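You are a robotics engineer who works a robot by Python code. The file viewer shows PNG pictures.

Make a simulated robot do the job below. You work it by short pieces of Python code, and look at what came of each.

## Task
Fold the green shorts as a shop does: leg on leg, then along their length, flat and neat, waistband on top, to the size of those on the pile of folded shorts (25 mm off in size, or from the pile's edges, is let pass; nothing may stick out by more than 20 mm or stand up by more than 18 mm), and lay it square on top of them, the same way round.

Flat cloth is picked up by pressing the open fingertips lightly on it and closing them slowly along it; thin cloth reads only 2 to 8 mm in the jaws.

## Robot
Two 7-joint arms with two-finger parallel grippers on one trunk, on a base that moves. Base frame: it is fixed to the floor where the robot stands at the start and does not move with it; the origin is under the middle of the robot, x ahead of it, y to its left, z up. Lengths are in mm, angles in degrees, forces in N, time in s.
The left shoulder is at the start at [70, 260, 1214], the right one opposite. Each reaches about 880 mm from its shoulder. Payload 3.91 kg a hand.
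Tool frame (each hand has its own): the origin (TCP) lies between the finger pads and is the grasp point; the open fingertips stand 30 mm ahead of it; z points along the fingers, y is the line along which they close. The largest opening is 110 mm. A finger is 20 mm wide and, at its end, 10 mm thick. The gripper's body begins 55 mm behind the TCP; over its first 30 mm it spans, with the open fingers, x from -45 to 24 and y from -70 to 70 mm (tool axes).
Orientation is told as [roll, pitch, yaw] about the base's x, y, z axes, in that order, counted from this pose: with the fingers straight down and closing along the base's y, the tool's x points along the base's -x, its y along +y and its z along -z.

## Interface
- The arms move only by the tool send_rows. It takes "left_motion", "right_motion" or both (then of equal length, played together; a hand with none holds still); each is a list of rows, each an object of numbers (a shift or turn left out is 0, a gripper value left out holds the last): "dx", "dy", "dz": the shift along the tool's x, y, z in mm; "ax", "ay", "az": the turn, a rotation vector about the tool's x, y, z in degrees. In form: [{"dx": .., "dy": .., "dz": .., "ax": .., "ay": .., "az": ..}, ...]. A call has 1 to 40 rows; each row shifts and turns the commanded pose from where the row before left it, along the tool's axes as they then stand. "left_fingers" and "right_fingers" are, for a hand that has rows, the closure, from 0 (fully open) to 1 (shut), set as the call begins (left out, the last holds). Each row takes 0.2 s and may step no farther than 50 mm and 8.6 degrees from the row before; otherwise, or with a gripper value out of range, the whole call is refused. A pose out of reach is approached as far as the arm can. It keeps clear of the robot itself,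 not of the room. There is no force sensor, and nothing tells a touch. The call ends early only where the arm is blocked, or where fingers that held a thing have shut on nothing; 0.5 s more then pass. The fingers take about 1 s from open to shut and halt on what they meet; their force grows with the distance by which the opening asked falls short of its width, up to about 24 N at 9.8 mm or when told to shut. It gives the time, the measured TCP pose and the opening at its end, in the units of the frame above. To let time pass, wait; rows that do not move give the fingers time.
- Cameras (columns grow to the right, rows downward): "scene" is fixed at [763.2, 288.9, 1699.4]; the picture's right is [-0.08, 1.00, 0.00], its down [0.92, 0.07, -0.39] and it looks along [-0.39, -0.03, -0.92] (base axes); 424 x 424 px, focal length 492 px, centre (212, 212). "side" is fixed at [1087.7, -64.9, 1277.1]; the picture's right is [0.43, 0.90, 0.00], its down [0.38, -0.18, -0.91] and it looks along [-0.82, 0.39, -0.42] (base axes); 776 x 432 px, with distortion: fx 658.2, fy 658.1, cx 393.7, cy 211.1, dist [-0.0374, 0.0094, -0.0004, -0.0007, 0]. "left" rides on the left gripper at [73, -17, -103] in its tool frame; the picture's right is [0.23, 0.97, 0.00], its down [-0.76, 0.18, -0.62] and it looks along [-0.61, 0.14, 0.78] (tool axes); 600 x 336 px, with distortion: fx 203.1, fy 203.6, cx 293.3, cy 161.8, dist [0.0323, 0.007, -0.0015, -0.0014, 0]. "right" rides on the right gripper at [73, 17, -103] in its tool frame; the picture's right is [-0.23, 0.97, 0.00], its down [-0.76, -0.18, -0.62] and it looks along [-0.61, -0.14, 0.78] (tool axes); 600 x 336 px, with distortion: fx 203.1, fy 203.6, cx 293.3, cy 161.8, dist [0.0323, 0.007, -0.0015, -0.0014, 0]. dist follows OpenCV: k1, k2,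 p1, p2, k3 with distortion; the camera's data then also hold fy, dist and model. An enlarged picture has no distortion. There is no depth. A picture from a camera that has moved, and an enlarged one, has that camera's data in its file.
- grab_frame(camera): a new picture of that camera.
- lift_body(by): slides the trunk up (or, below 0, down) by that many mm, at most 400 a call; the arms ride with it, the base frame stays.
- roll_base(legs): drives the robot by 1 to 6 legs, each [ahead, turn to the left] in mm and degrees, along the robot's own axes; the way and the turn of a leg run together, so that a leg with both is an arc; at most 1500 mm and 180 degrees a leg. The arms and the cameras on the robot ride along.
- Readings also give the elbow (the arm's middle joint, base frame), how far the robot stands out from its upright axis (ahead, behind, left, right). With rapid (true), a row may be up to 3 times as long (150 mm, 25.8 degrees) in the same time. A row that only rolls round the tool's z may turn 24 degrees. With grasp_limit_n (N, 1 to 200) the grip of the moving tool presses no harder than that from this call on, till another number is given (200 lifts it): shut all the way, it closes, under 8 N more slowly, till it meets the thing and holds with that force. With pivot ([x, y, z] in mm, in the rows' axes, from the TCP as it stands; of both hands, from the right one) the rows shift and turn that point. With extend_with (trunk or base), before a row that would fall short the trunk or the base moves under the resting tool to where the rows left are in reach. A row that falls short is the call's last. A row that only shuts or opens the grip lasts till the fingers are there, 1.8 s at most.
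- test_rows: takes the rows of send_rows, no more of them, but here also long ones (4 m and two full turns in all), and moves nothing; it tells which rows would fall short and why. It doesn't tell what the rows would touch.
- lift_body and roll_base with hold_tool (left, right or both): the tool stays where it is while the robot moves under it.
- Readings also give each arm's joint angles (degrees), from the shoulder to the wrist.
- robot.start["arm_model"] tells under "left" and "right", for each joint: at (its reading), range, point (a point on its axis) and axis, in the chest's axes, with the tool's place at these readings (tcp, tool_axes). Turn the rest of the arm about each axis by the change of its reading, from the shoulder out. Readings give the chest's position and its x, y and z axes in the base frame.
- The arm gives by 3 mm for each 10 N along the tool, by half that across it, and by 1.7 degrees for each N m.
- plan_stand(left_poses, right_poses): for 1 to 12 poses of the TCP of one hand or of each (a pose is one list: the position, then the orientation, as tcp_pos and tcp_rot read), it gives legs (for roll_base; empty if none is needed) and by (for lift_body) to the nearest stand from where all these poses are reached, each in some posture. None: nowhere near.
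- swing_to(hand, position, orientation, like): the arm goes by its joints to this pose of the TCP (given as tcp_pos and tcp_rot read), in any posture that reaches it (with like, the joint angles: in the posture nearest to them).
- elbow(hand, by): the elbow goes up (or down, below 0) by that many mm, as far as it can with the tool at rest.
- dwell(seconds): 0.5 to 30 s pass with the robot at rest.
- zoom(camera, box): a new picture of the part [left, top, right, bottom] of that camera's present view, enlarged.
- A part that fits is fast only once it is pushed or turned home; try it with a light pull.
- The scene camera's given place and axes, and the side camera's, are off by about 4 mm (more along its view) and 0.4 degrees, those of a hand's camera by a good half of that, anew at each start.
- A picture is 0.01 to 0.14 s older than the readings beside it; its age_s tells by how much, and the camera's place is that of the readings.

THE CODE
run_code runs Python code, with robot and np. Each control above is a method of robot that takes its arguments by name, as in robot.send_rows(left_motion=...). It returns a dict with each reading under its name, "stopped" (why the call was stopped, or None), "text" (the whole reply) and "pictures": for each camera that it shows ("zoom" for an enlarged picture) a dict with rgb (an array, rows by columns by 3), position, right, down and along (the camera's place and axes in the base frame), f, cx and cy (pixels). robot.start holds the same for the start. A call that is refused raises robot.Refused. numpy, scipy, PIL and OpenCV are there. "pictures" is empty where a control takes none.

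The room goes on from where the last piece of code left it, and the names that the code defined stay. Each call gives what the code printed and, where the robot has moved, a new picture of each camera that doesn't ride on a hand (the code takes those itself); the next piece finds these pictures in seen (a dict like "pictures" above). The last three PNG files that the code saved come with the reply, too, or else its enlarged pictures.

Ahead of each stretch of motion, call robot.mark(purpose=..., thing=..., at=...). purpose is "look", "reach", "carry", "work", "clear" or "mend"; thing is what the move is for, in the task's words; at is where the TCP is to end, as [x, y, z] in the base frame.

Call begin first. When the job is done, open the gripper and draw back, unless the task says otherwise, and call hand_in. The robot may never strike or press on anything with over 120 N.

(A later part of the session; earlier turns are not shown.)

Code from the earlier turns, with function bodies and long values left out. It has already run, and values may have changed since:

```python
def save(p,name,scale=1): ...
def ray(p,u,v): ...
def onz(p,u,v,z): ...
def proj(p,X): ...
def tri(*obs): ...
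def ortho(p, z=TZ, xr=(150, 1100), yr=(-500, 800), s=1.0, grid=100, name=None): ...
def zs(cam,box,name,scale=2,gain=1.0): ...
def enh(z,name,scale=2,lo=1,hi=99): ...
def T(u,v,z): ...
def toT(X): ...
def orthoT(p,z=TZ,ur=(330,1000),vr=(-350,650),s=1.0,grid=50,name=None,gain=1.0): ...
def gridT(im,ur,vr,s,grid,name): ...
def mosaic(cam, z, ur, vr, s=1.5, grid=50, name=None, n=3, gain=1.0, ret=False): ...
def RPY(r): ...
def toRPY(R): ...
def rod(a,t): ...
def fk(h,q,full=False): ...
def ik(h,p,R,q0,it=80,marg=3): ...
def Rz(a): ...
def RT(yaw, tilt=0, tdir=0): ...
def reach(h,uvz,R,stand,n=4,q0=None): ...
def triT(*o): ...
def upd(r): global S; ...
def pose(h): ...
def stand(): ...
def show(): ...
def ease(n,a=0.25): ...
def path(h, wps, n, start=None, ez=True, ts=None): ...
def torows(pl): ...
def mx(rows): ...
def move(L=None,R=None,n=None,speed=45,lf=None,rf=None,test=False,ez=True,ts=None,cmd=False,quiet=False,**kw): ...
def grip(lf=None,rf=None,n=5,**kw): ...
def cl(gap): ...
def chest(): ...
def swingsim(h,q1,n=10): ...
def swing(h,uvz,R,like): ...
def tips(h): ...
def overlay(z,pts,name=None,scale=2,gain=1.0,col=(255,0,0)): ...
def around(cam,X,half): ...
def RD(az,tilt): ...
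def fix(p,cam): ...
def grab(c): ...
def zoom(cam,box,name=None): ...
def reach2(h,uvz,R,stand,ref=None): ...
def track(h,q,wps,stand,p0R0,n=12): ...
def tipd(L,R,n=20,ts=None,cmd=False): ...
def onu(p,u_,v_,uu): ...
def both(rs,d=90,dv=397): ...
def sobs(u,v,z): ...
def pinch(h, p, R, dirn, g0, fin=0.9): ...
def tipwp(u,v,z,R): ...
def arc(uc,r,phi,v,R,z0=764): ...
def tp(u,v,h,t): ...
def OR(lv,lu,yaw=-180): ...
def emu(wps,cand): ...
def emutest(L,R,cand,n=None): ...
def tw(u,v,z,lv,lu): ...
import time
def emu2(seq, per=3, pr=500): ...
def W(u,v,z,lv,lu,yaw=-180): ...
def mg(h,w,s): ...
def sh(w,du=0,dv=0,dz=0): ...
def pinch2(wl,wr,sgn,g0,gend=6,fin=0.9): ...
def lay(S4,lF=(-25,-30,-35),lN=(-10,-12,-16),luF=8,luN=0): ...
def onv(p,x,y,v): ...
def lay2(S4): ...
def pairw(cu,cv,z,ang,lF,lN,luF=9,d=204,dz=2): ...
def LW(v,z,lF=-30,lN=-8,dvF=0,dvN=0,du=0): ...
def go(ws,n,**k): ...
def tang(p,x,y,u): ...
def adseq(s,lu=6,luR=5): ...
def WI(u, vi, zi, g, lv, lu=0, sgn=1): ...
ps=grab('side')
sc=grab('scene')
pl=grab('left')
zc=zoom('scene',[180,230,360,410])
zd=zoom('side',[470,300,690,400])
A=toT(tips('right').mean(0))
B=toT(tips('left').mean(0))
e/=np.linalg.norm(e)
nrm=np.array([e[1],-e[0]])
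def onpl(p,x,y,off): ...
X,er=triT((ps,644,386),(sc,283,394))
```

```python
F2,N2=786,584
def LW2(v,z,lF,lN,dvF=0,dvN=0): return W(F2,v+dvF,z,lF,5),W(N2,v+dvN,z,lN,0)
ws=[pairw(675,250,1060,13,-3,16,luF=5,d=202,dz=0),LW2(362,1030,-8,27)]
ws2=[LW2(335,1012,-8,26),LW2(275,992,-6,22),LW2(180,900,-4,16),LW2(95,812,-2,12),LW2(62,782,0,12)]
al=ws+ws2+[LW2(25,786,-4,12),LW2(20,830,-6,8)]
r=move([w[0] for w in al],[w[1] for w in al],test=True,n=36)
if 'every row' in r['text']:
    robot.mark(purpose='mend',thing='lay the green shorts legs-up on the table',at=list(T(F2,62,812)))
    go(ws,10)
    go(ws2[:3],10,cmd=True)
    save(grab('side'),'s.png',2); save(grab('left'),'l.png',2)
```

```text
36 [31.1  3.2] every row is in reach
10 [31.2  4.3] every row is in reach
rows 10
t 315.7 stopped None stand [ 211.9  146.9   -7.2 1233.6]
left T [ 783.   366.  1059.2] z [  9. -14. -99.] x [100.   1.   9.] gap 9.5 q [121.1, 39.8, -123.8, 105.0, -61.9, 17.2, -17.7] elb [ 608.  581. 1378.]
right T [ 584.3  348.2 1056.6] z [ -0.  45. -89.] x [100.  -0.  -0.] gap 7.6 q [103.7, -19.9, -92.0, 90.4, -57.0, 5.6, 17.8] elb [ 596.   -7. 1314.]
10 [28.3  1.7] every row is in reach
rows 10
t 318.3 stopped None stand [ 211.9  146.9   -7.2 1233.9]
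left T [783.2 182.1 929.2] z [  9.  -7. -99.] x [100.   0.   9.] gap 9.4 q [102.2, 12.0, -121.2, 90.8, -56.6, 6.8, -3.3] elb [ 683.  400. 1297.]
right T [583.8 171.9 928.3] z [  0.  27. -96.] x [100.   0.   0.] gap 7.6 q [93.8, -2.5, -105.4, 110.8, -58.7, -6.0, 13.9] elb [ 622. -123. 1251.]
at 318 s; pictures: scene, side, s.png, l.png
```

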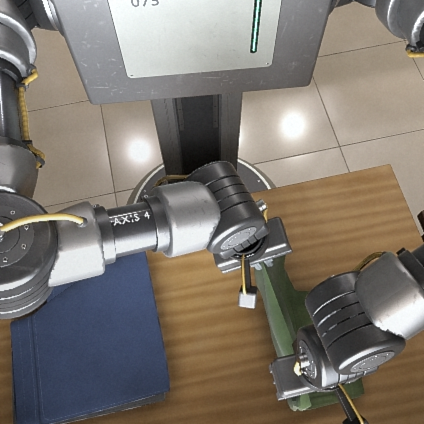

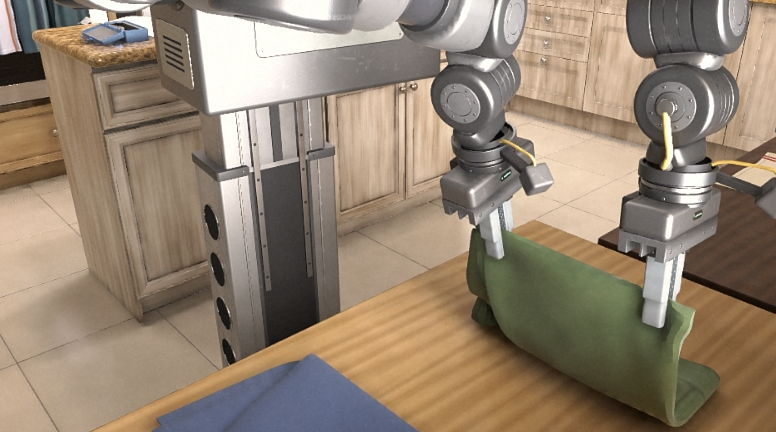

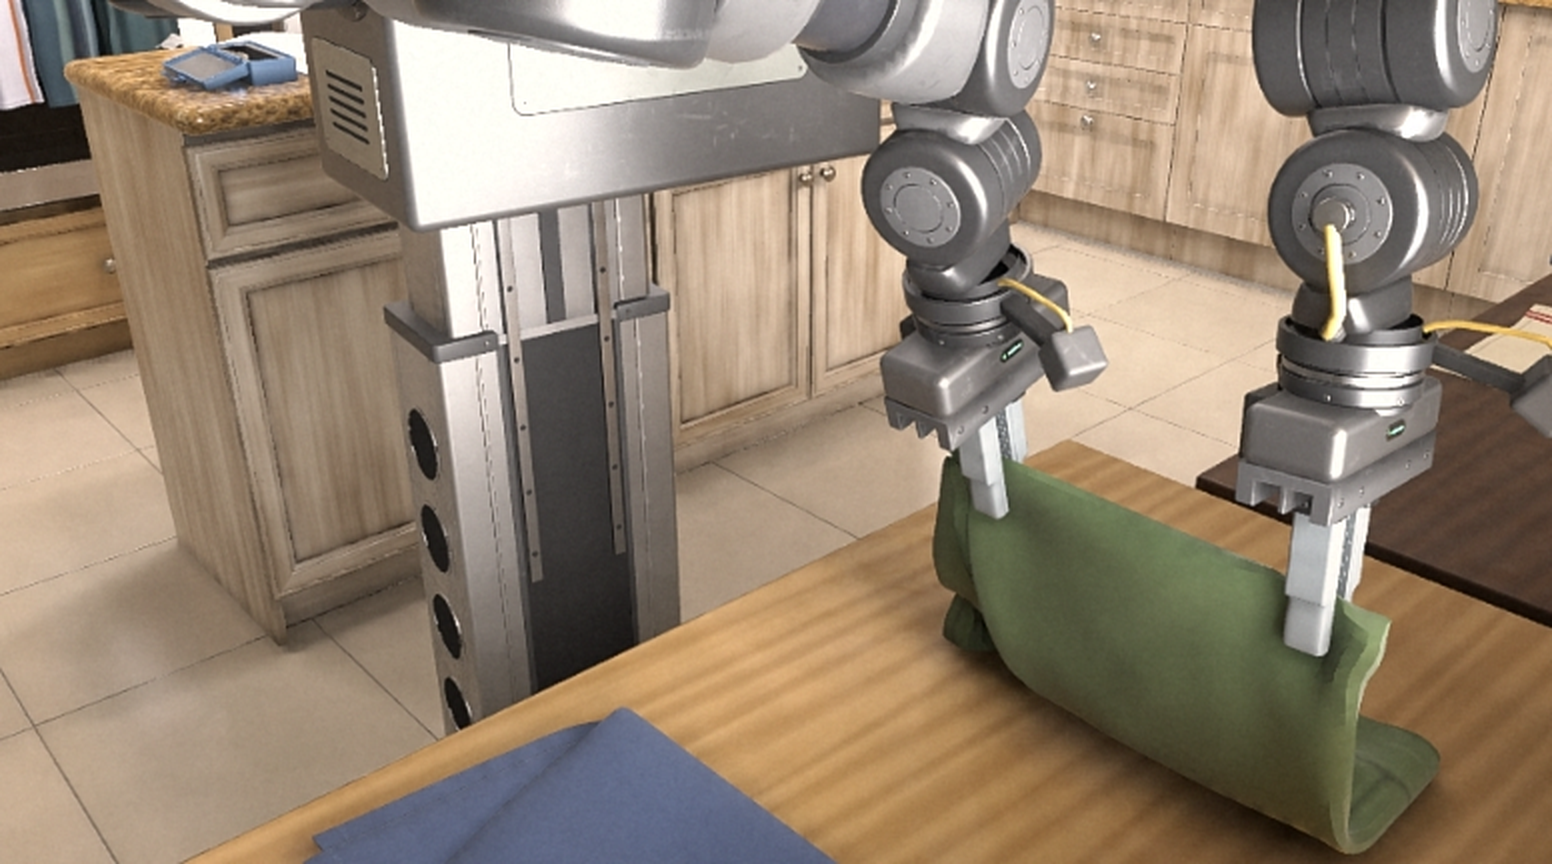

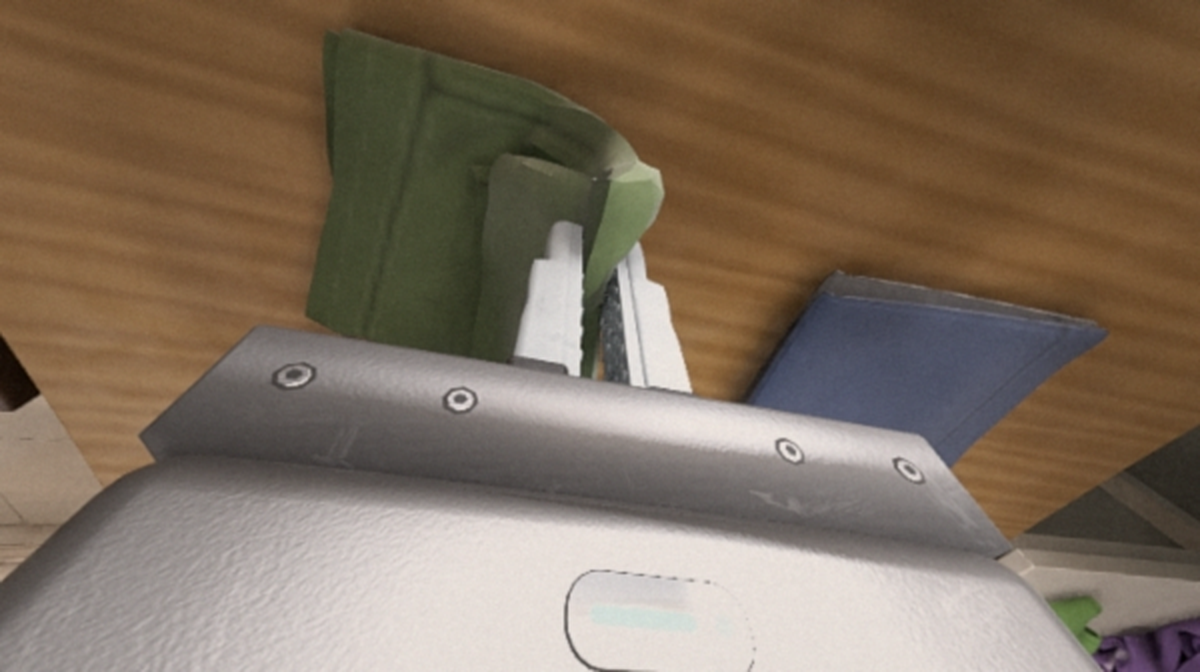

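```python
zs('side',[440,260,540,350],'z1.png',1,1.6); save(grab('right'),'r.png',2); zs('scene',[230,230,330,330],'z2.png',2,1.4)
```

```text
at 318 s; pictures: z1.png, r.png, z2.png
```

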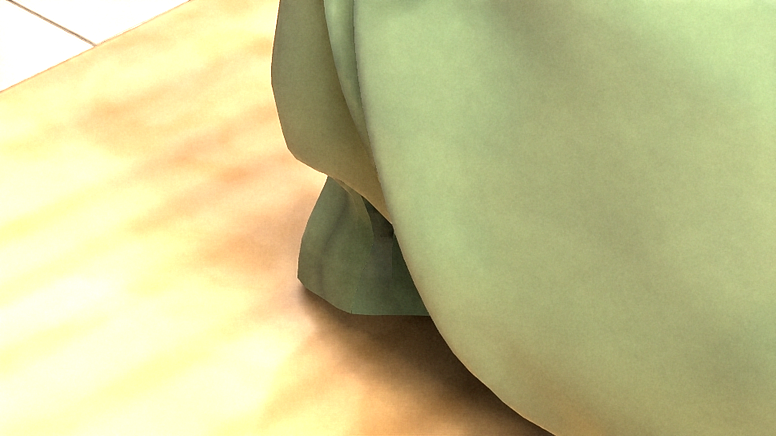

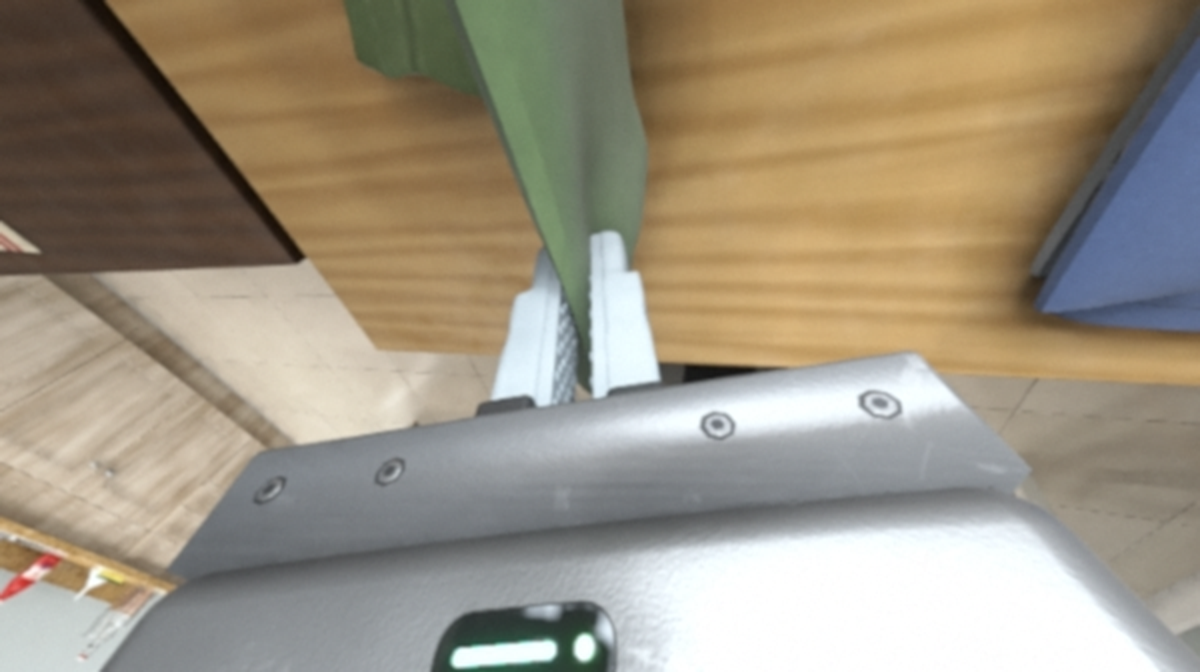

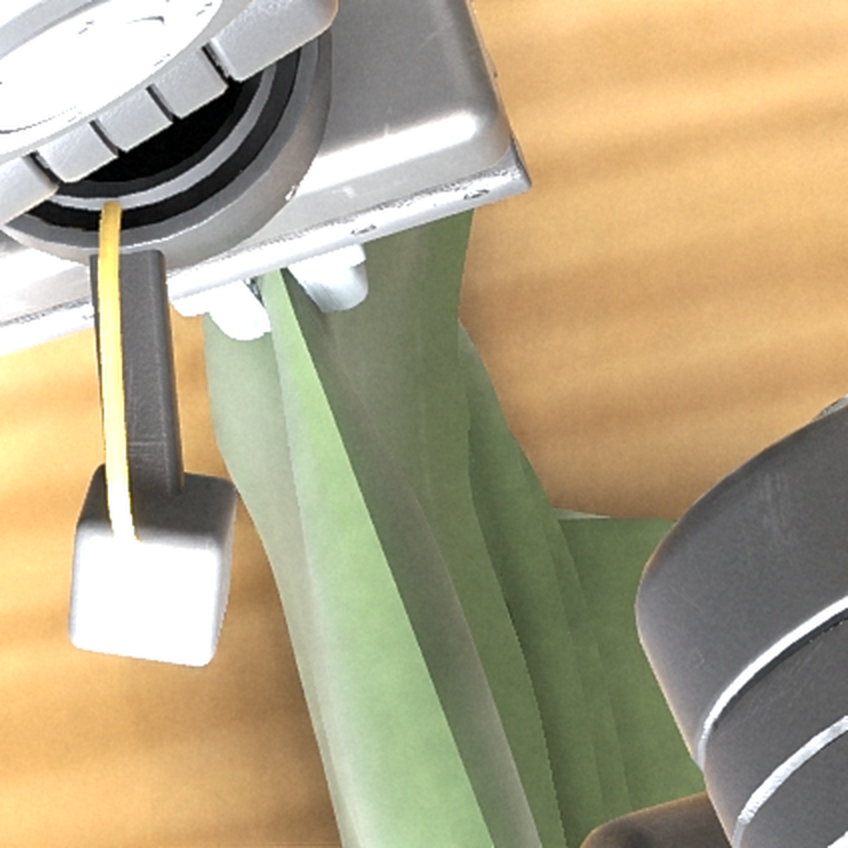

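```python
go([LW2(225,938,-4,18),LW2(275,955,-5,21)],5,cmd=True)
zs('side',[440,230,600,360],'z1.png',1,1.5)
go([LW2(245,936,-5,20),LW2(180,917,-4,17),LW2(140,872,-3,14)],8,cmd=True)
zs('side',[420,260,580,390],'z2.png',1,1.5); save(grab('right'),'r.png',2)
```

```text
5 [26.6  1.5] every row is in reach
rows 5
t 319.9 stopped None stand [ 211.9  146.9   -7.2 1234.3]
left T [783.4 277.9 984.2] z [  9.  -9. -99.] x [100.   1.   9.] gap 9.4 q [110.4, 26.3, -122.7, 101.4, -57.9, 9.2, -8.3] elb [ 660.  495. 1341.]
right T [584.2 264.5 983. ] z [  0.  36. -93.] x [100.   0.   0.] gap 7.6 q [97.1, -11.9, -98.4, 101.5, -58.9, -1.2, 16.5] elb [ 615.  -59. 1275.]
8 [25.3  1.2] every row is in reach
rows 8
t 322.4 stopped None stand [ 211.9  146.9   -7.2 1234.3]
left T [783.5 140.6 901.3] z [   9.   -5. -100.] x [100.   0.   9.] gap 9.4 q [98.6, 4.5, -122.1, 83.0, -56.4, 7.4, -2.5] elb [ 684.  350. 1275.]
right T [584.1 132.6 901. ] z [ -0.  25. -97.] x [100.   0.  -0.] gap 7.6 q [91.1, 1.8, -108.3, 112.8, -58.6, -8.7, 10.5] elb [ 620. -152. 1232.]
at 322 s; pictures: scene, side, z1.png, z2.png, r.png
```

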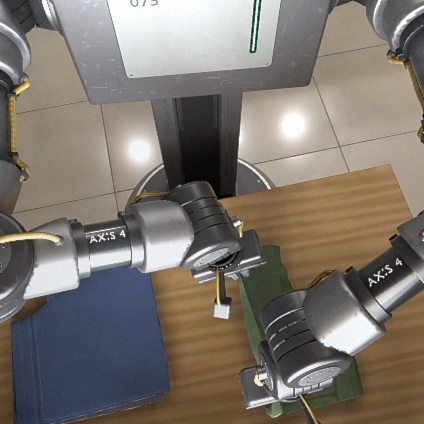

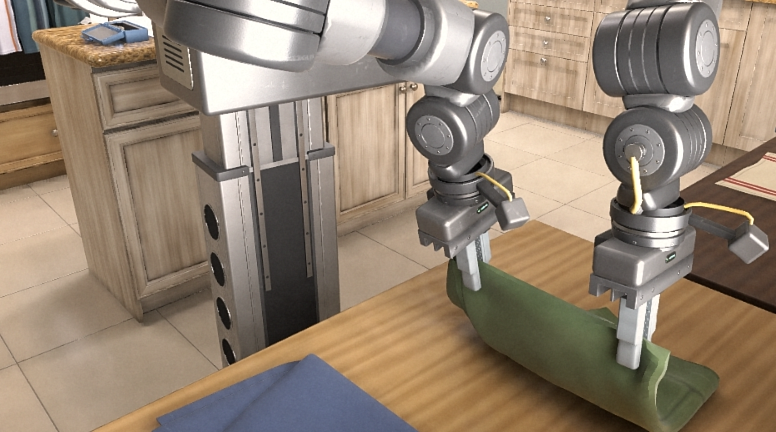

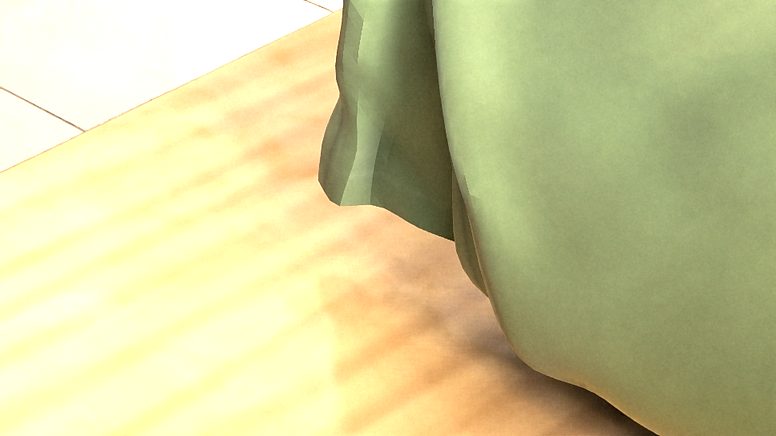

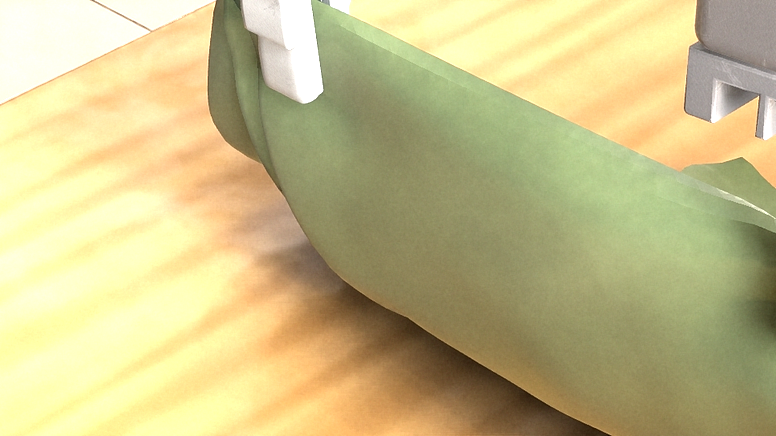

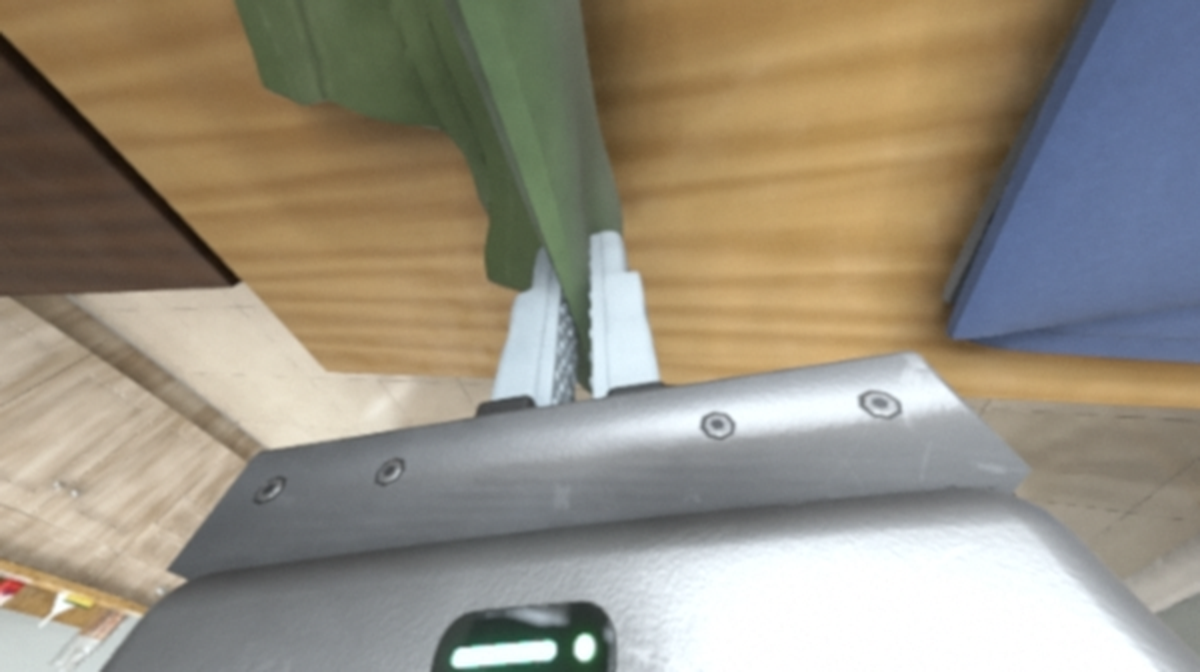

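```python
go([LW2(92,818,-6,8),LW2(50,779,-8,4)],7,cmd=True)
robot.mark(purpose='clear',thing='fold of the green shorts',at=list(T(F2,60,880)))
grip(cl(22),cl(22),n=2)
go([LW2(18,786,-8,4),LW2(12,815,-10,2),LW2(60,860,-10,0)],8,cmd=True)
save(grab('left'),'l.png',2); save(grab('right'),'r.png',2); mosaic('scene',775,(470,880),(-30,400),s=2.2,name='m1.png',grid=50)
```

```text
7 [21.6  1.8] every row is in reach
rows 7
t 324.2 stopped None stand [ 211.9  146.9   -7.2 1234.2]
left T [782.8  54.3 810.1] z [  9. -13. -99.] x [100.   2.   9.] gap 9.7 q [85.5, -7.4, -124.0, 61.8, -49.6, 7.0, -7.0] elb [ 666.  274. 1188.]
right T [584.1  48.6 809.8] z [   0.    7. -100.] x [100.   0.   0.] gap 7.7 q [84.6, 5.2, -119.2, 108.7, -59.0, -14.7, 2.8] elb [ 614. -176. 1183.]
8 [21.7  1.2] every row is in reach
rows 8
t 327.4 stopped None stand [ 211.9  146.9   -7.2 1234.8]
left T [782.9  65.2 889.4] z [  9. -17. -98.] x [100.   2.   9.] gap 21.8 q [94.3, -1.3, -119.1, 74.6, -52.3, 7.1, -2.6] elb [ 679.  312. 1249.]
right T [583.6  59.7 890.3] z [  -0.   -0. -100.] x [100.   0.  -0.] gap 21.8 q [95.0, 1.2, -114.3, 114.7, -65.9, -5.1, 13.8] elb [ 620. -149. 1255.]
at 327 s; pictures: scene, side, l.png, r.png, m1.png
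```

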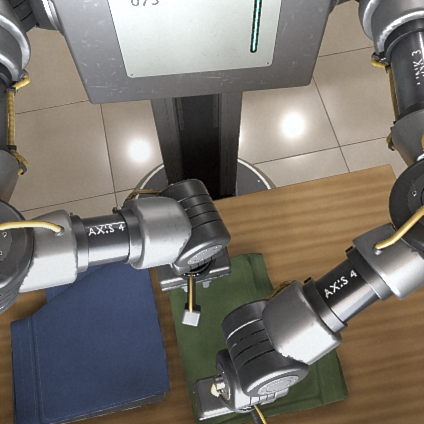

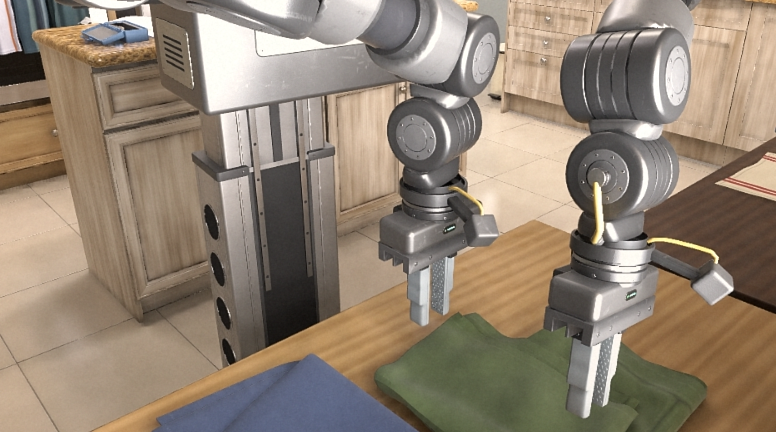

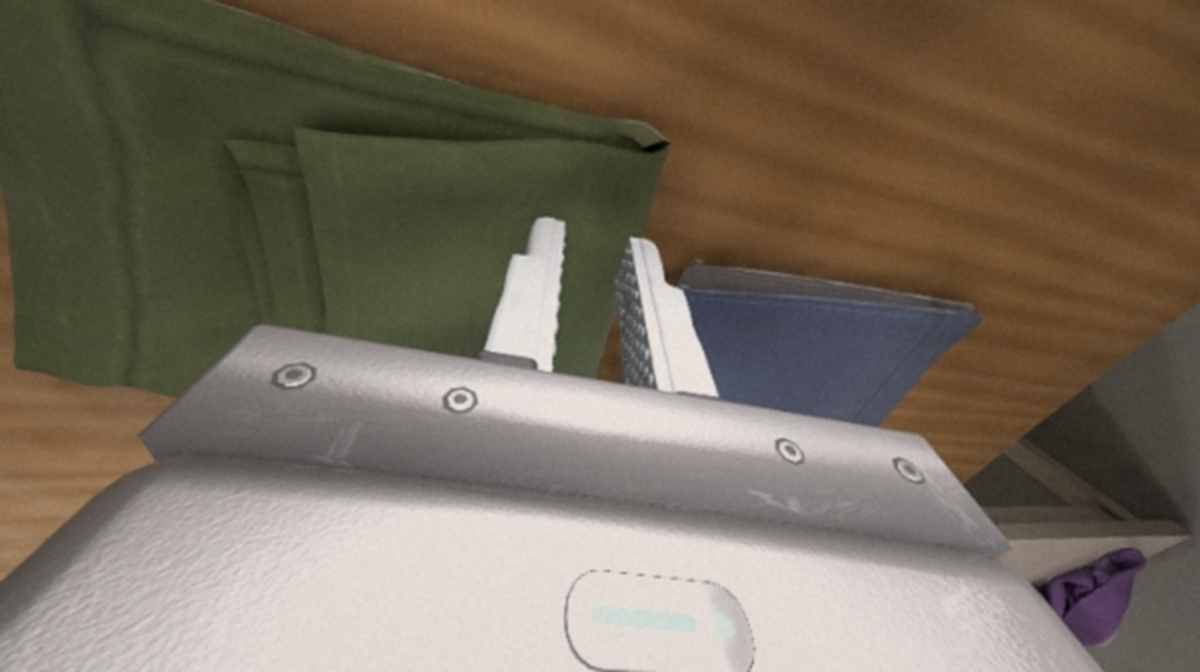

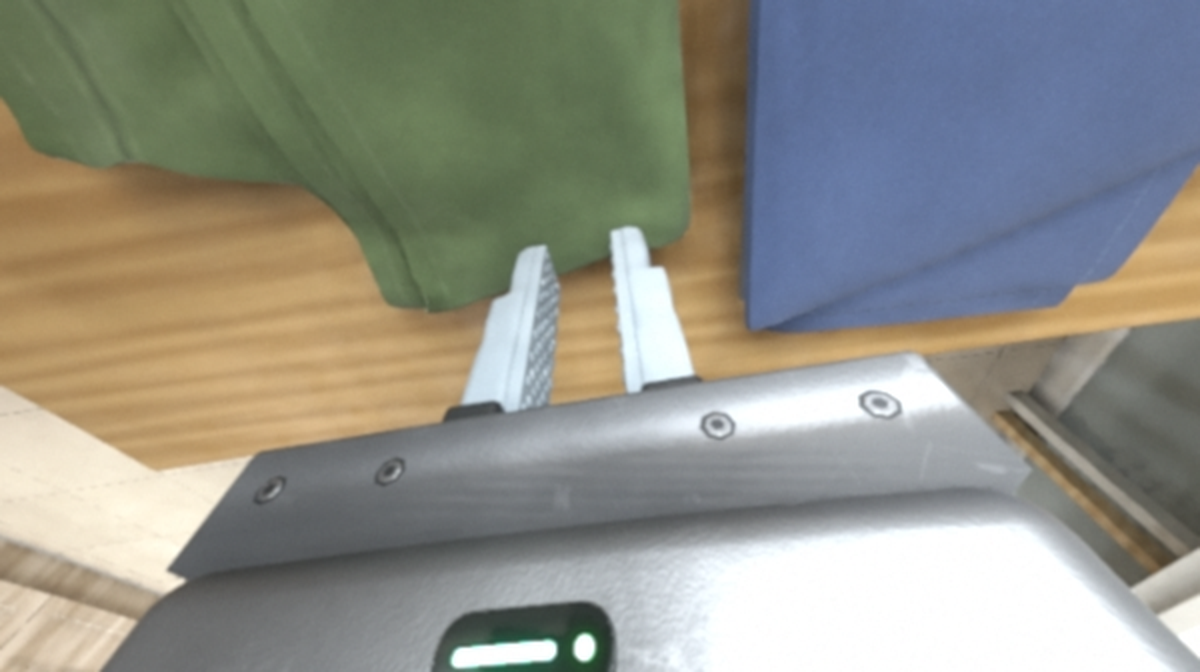

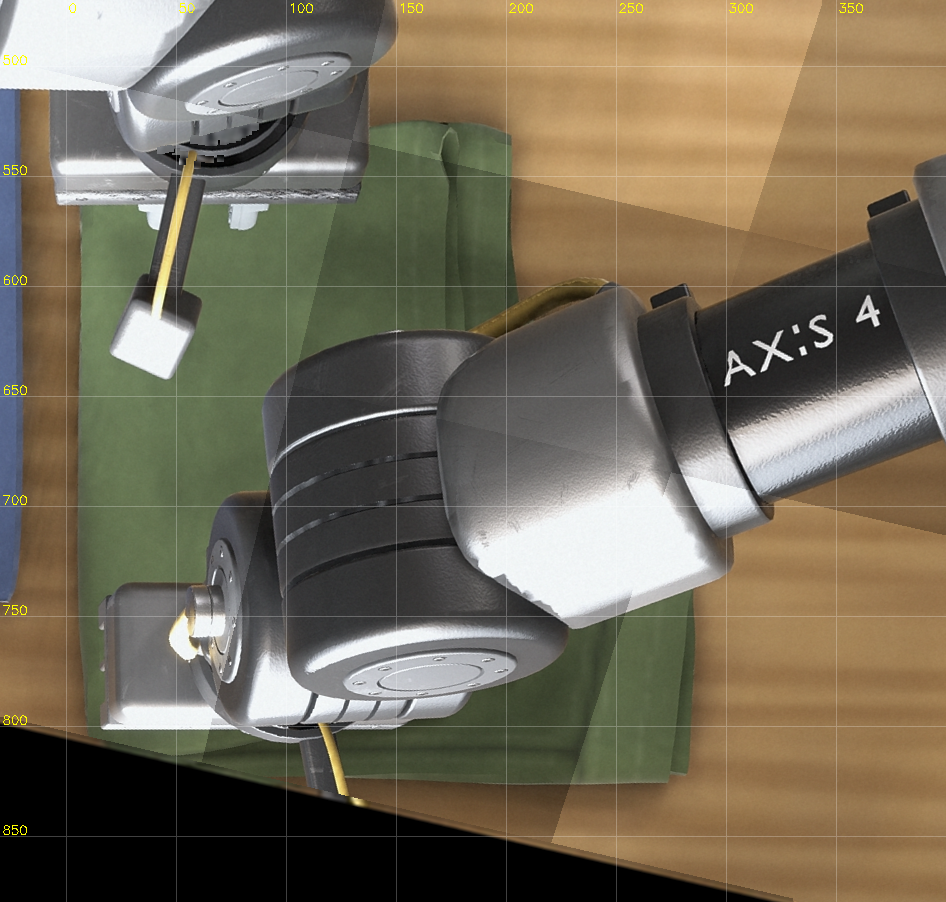

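```python
mosaic('left',772,(560,880),(-20,340),s=2.6,name='m1.png',grid=25,gain=1.5)
mosaic('right',770,(480,720),(-20,340),s=2.6,name='m2.png',grid=25,gain=1.0)
zs('side',[360,290,720,432],'z1.png',2,1.5)
```

```text
at 327 s; pictures: m1.png, m2.png, z1.png
```

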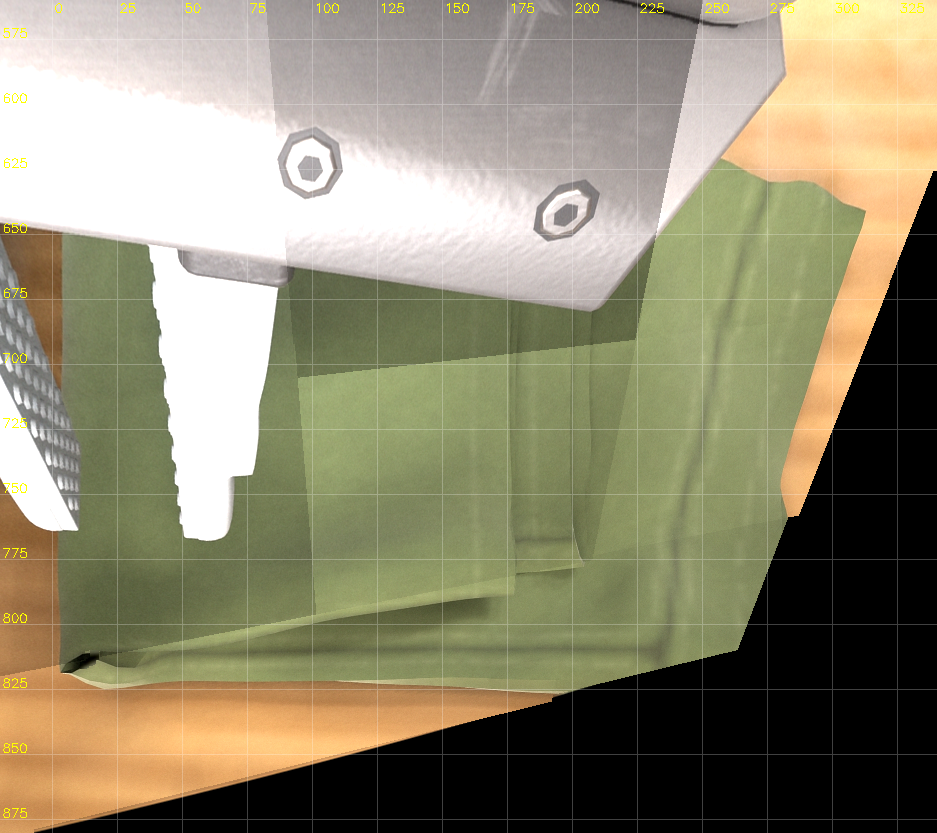

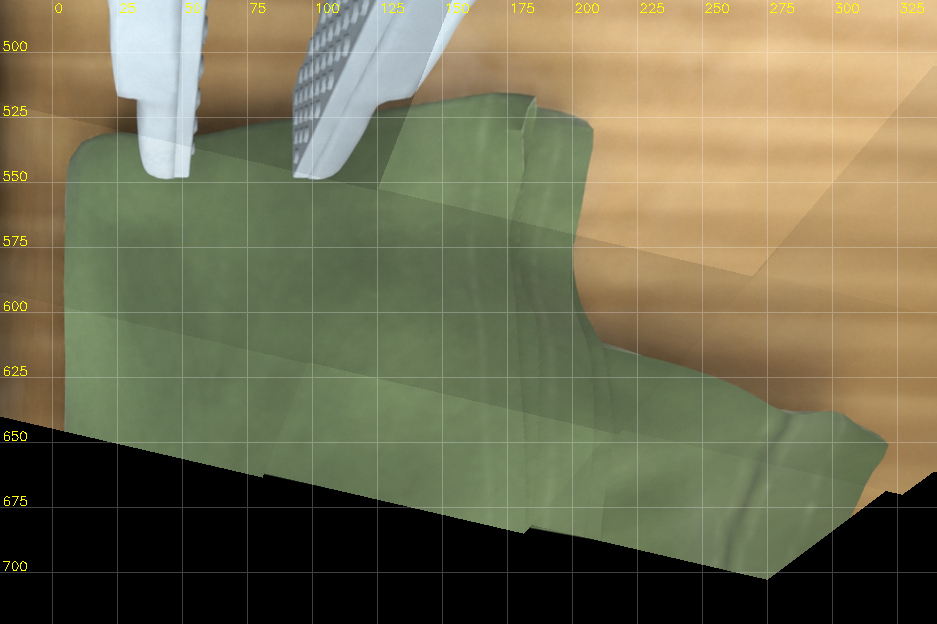

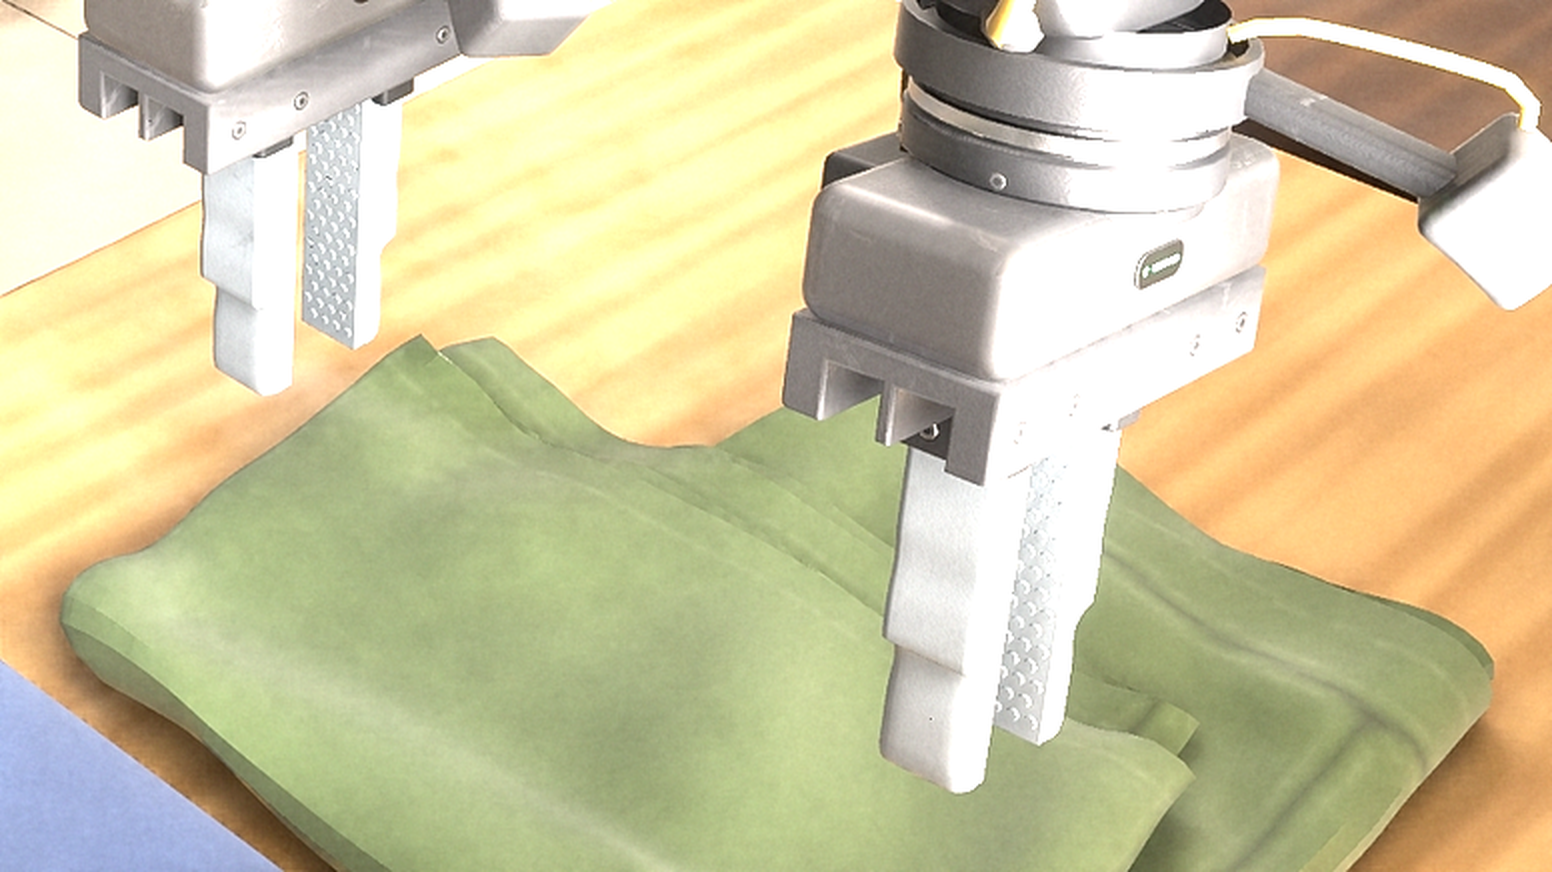

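```python
pl=grab('left'); pr=grab('right'); ps=grab('side'); sc=grab('scene')
zl=zoom('left',[0,40,260,200]); zr=zoom('right',[0,20,260,170]); zc=zoom('scene',[250,330,360,424])
save(zl,'z1.png',2); save(zr,'z2.png',2); save(zc,'z3.png',2)
print(triT((pl,15/2,367/2),(pr,30/2,146/2)))
```

```text
(array([653. , 301.5, 784.7]), [0.8, 0.8])
at 327 s; pictures: z1.png, z2.png, z3.png
```

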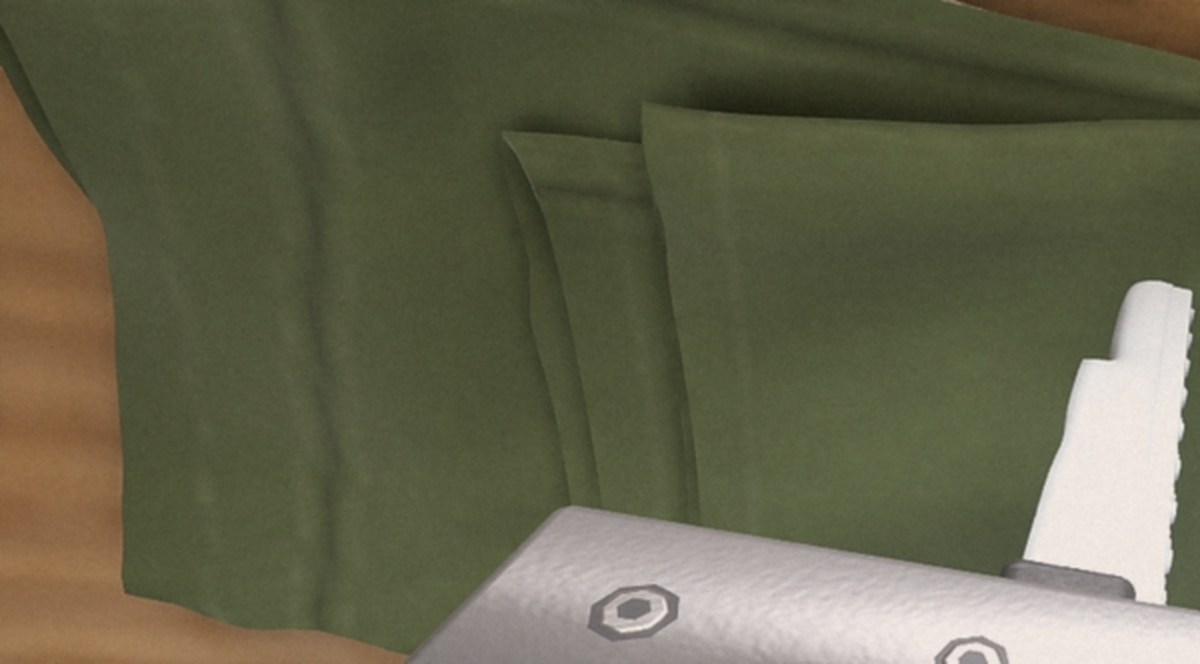

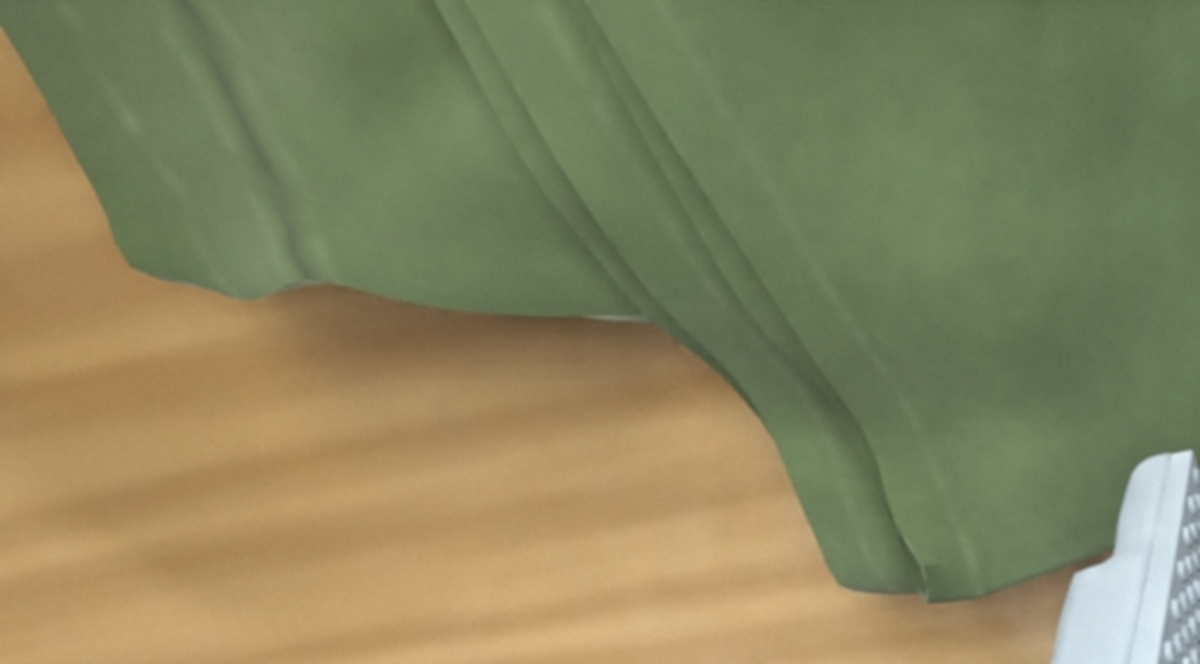

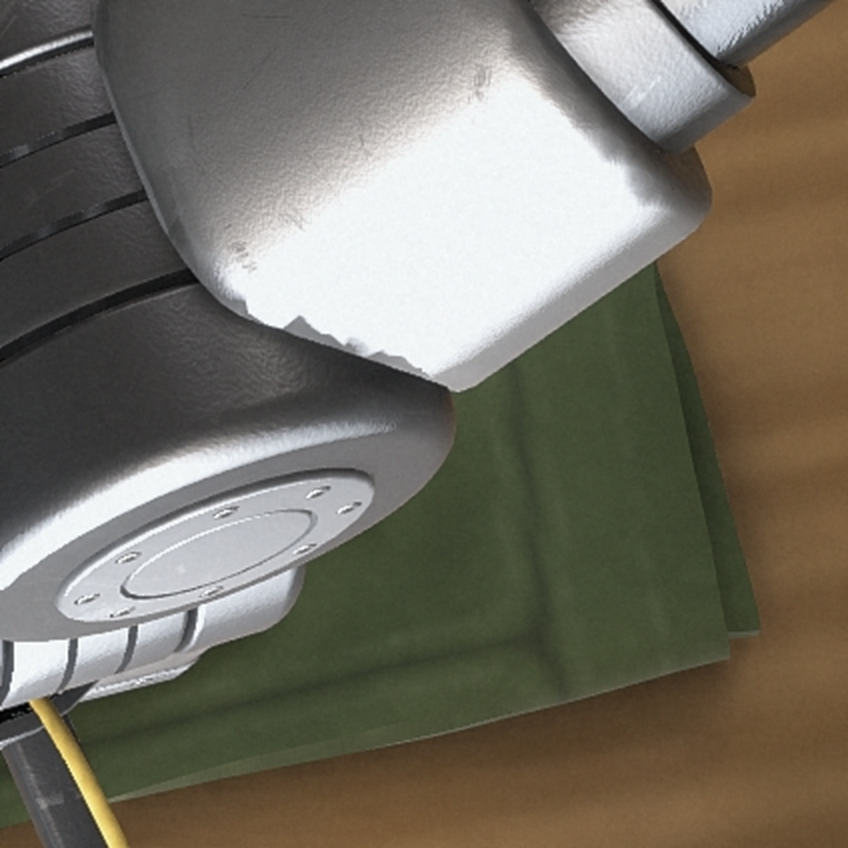

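```python
hF,hN=754,556
st=stand()
for hd in (0,4,8):
    s=(st[0],st[1],hd,st[3])
    seq=[(s,W(hF,181,810,-4.5,0),W(hN,181,810,-6,0)),(s,W(hF,181,768,-4.5,0),W(hN,181,762,-6,0)),(s,W(hF,190,800,-15,0),W(hN,195,795,-8,0)),
         (s,W(hF,205,782,-35,0),W(hN,217,775,-14,0)),(s,W(hF,255,788,-35,0),W(hN,268,778,-8,0)),(s,W(hF,265,830,-30,0),W(hN,270,830,0,0))]
    print(hd); emu2(seq,per=3,pr=300); print([mg('left',seq[i][1],s) for i in (1,4)],[mg('right',seq[i][2],s) for i in (1,3,4)])
```

```text
0
right hand would fall short: row 12, 14 (row 12: joint 2, 5 at its end (1 is at the shoulder); short by 7.0 mm and 1.0 degrees; another posture of the arm reaches the last pose; with extend_with the robot looks for a place from which the rows are in reach)
[(24, 2, -60), (43, 32, -39)] [(8, -15, -75), None, None]
4
every row is in reach
[(19, -4, -63), (42, 25, -40)] [(11, -11, -73), (1, -22, -81), None]
8
every row is in reach
[(14, -9, -69), (41, 19, -40)] [(14, -9, -69), (4, -19, -77), (2, -21, -76)]
at 327 s; pictures: scene, side
```

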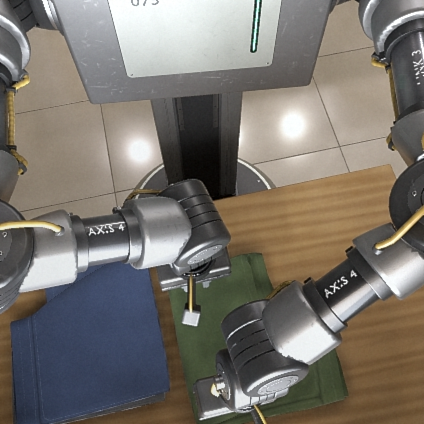

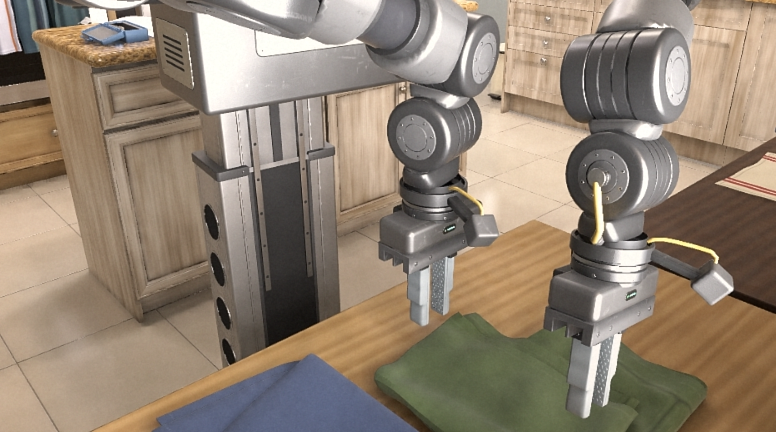

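```python
robot.mark(purpose='mend',thing='hems of the green shorts, to lengthen the legs part',at=list(T(hF,183,798)))
upd(robot.roll_base(legs=[[0,17]])); time.sleep(1.0); upd(robot.dwell(seconds=0.5)); show()
L=[W(hF,181,815,-4.5,0)]; R=[W(hN,181,812,-6,0)]
r=move(L,R,test=True,n=5)
if 'every row' in r['text']:
    move(L,R,n=5,lf=cl(64),rf=cl(64))
    mosaic('left',778,(640,860),(100,320),s=3.5,name='m1.png',grid=25,gain=1.4)
    mosaic('right',770,(480,660),(100,320),s=3.5,name='m2.png',grid=25,gain=1.0)
    zs('side',[420,280,720,432],'z1.png',2,1.5)
```

```text
t 329.6 stopped None stand [ 208.3  146.     9.6 1234.8]
left T [782.1 236.9 889.4] z [ 14. -14. -98.] x [95. 31.  9.] gap 21.8 q [94.3, -1.4, -119.1, 74.4, -52.4, 7.2, -2.7] elb [ 610.  442. 1248.]
right T [592.7 174.3 889.6] z [  -0.   -0. -100.] x [96. 29. -0.] gap 21.8 q [94.9, 1.1, -114.3, 114.6, -65.9, -5.2, 13.7] elb [ 689.  -15. 1254.]
5 [17.6  4.5] every row is in reach
rows 5
t 331.1 stopped None stand [ 208.3  146.     9.6 1234.8]
left T [753.5 183.3 845.2] z [  -0.   -8. -100.] x [100.  -0.  -0.] gap 63.5 q [90.4, -13.7, -125.5, 62.6, -53.3, 17.4, -17.6] elb [ 608.  362. 1220.]
right T [555.8 183.9 842.1] z [ -0. -10. -99.] x [100.   0.  -0.] gap 63.9 q [88.1, -7.1, -116.9, 109.7, -70.2, -7.0, 35.0] elb [ 672.   36. 1208.]
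at 331 s; pictures: scene, side, m1.png, m2.png, z1.png
```

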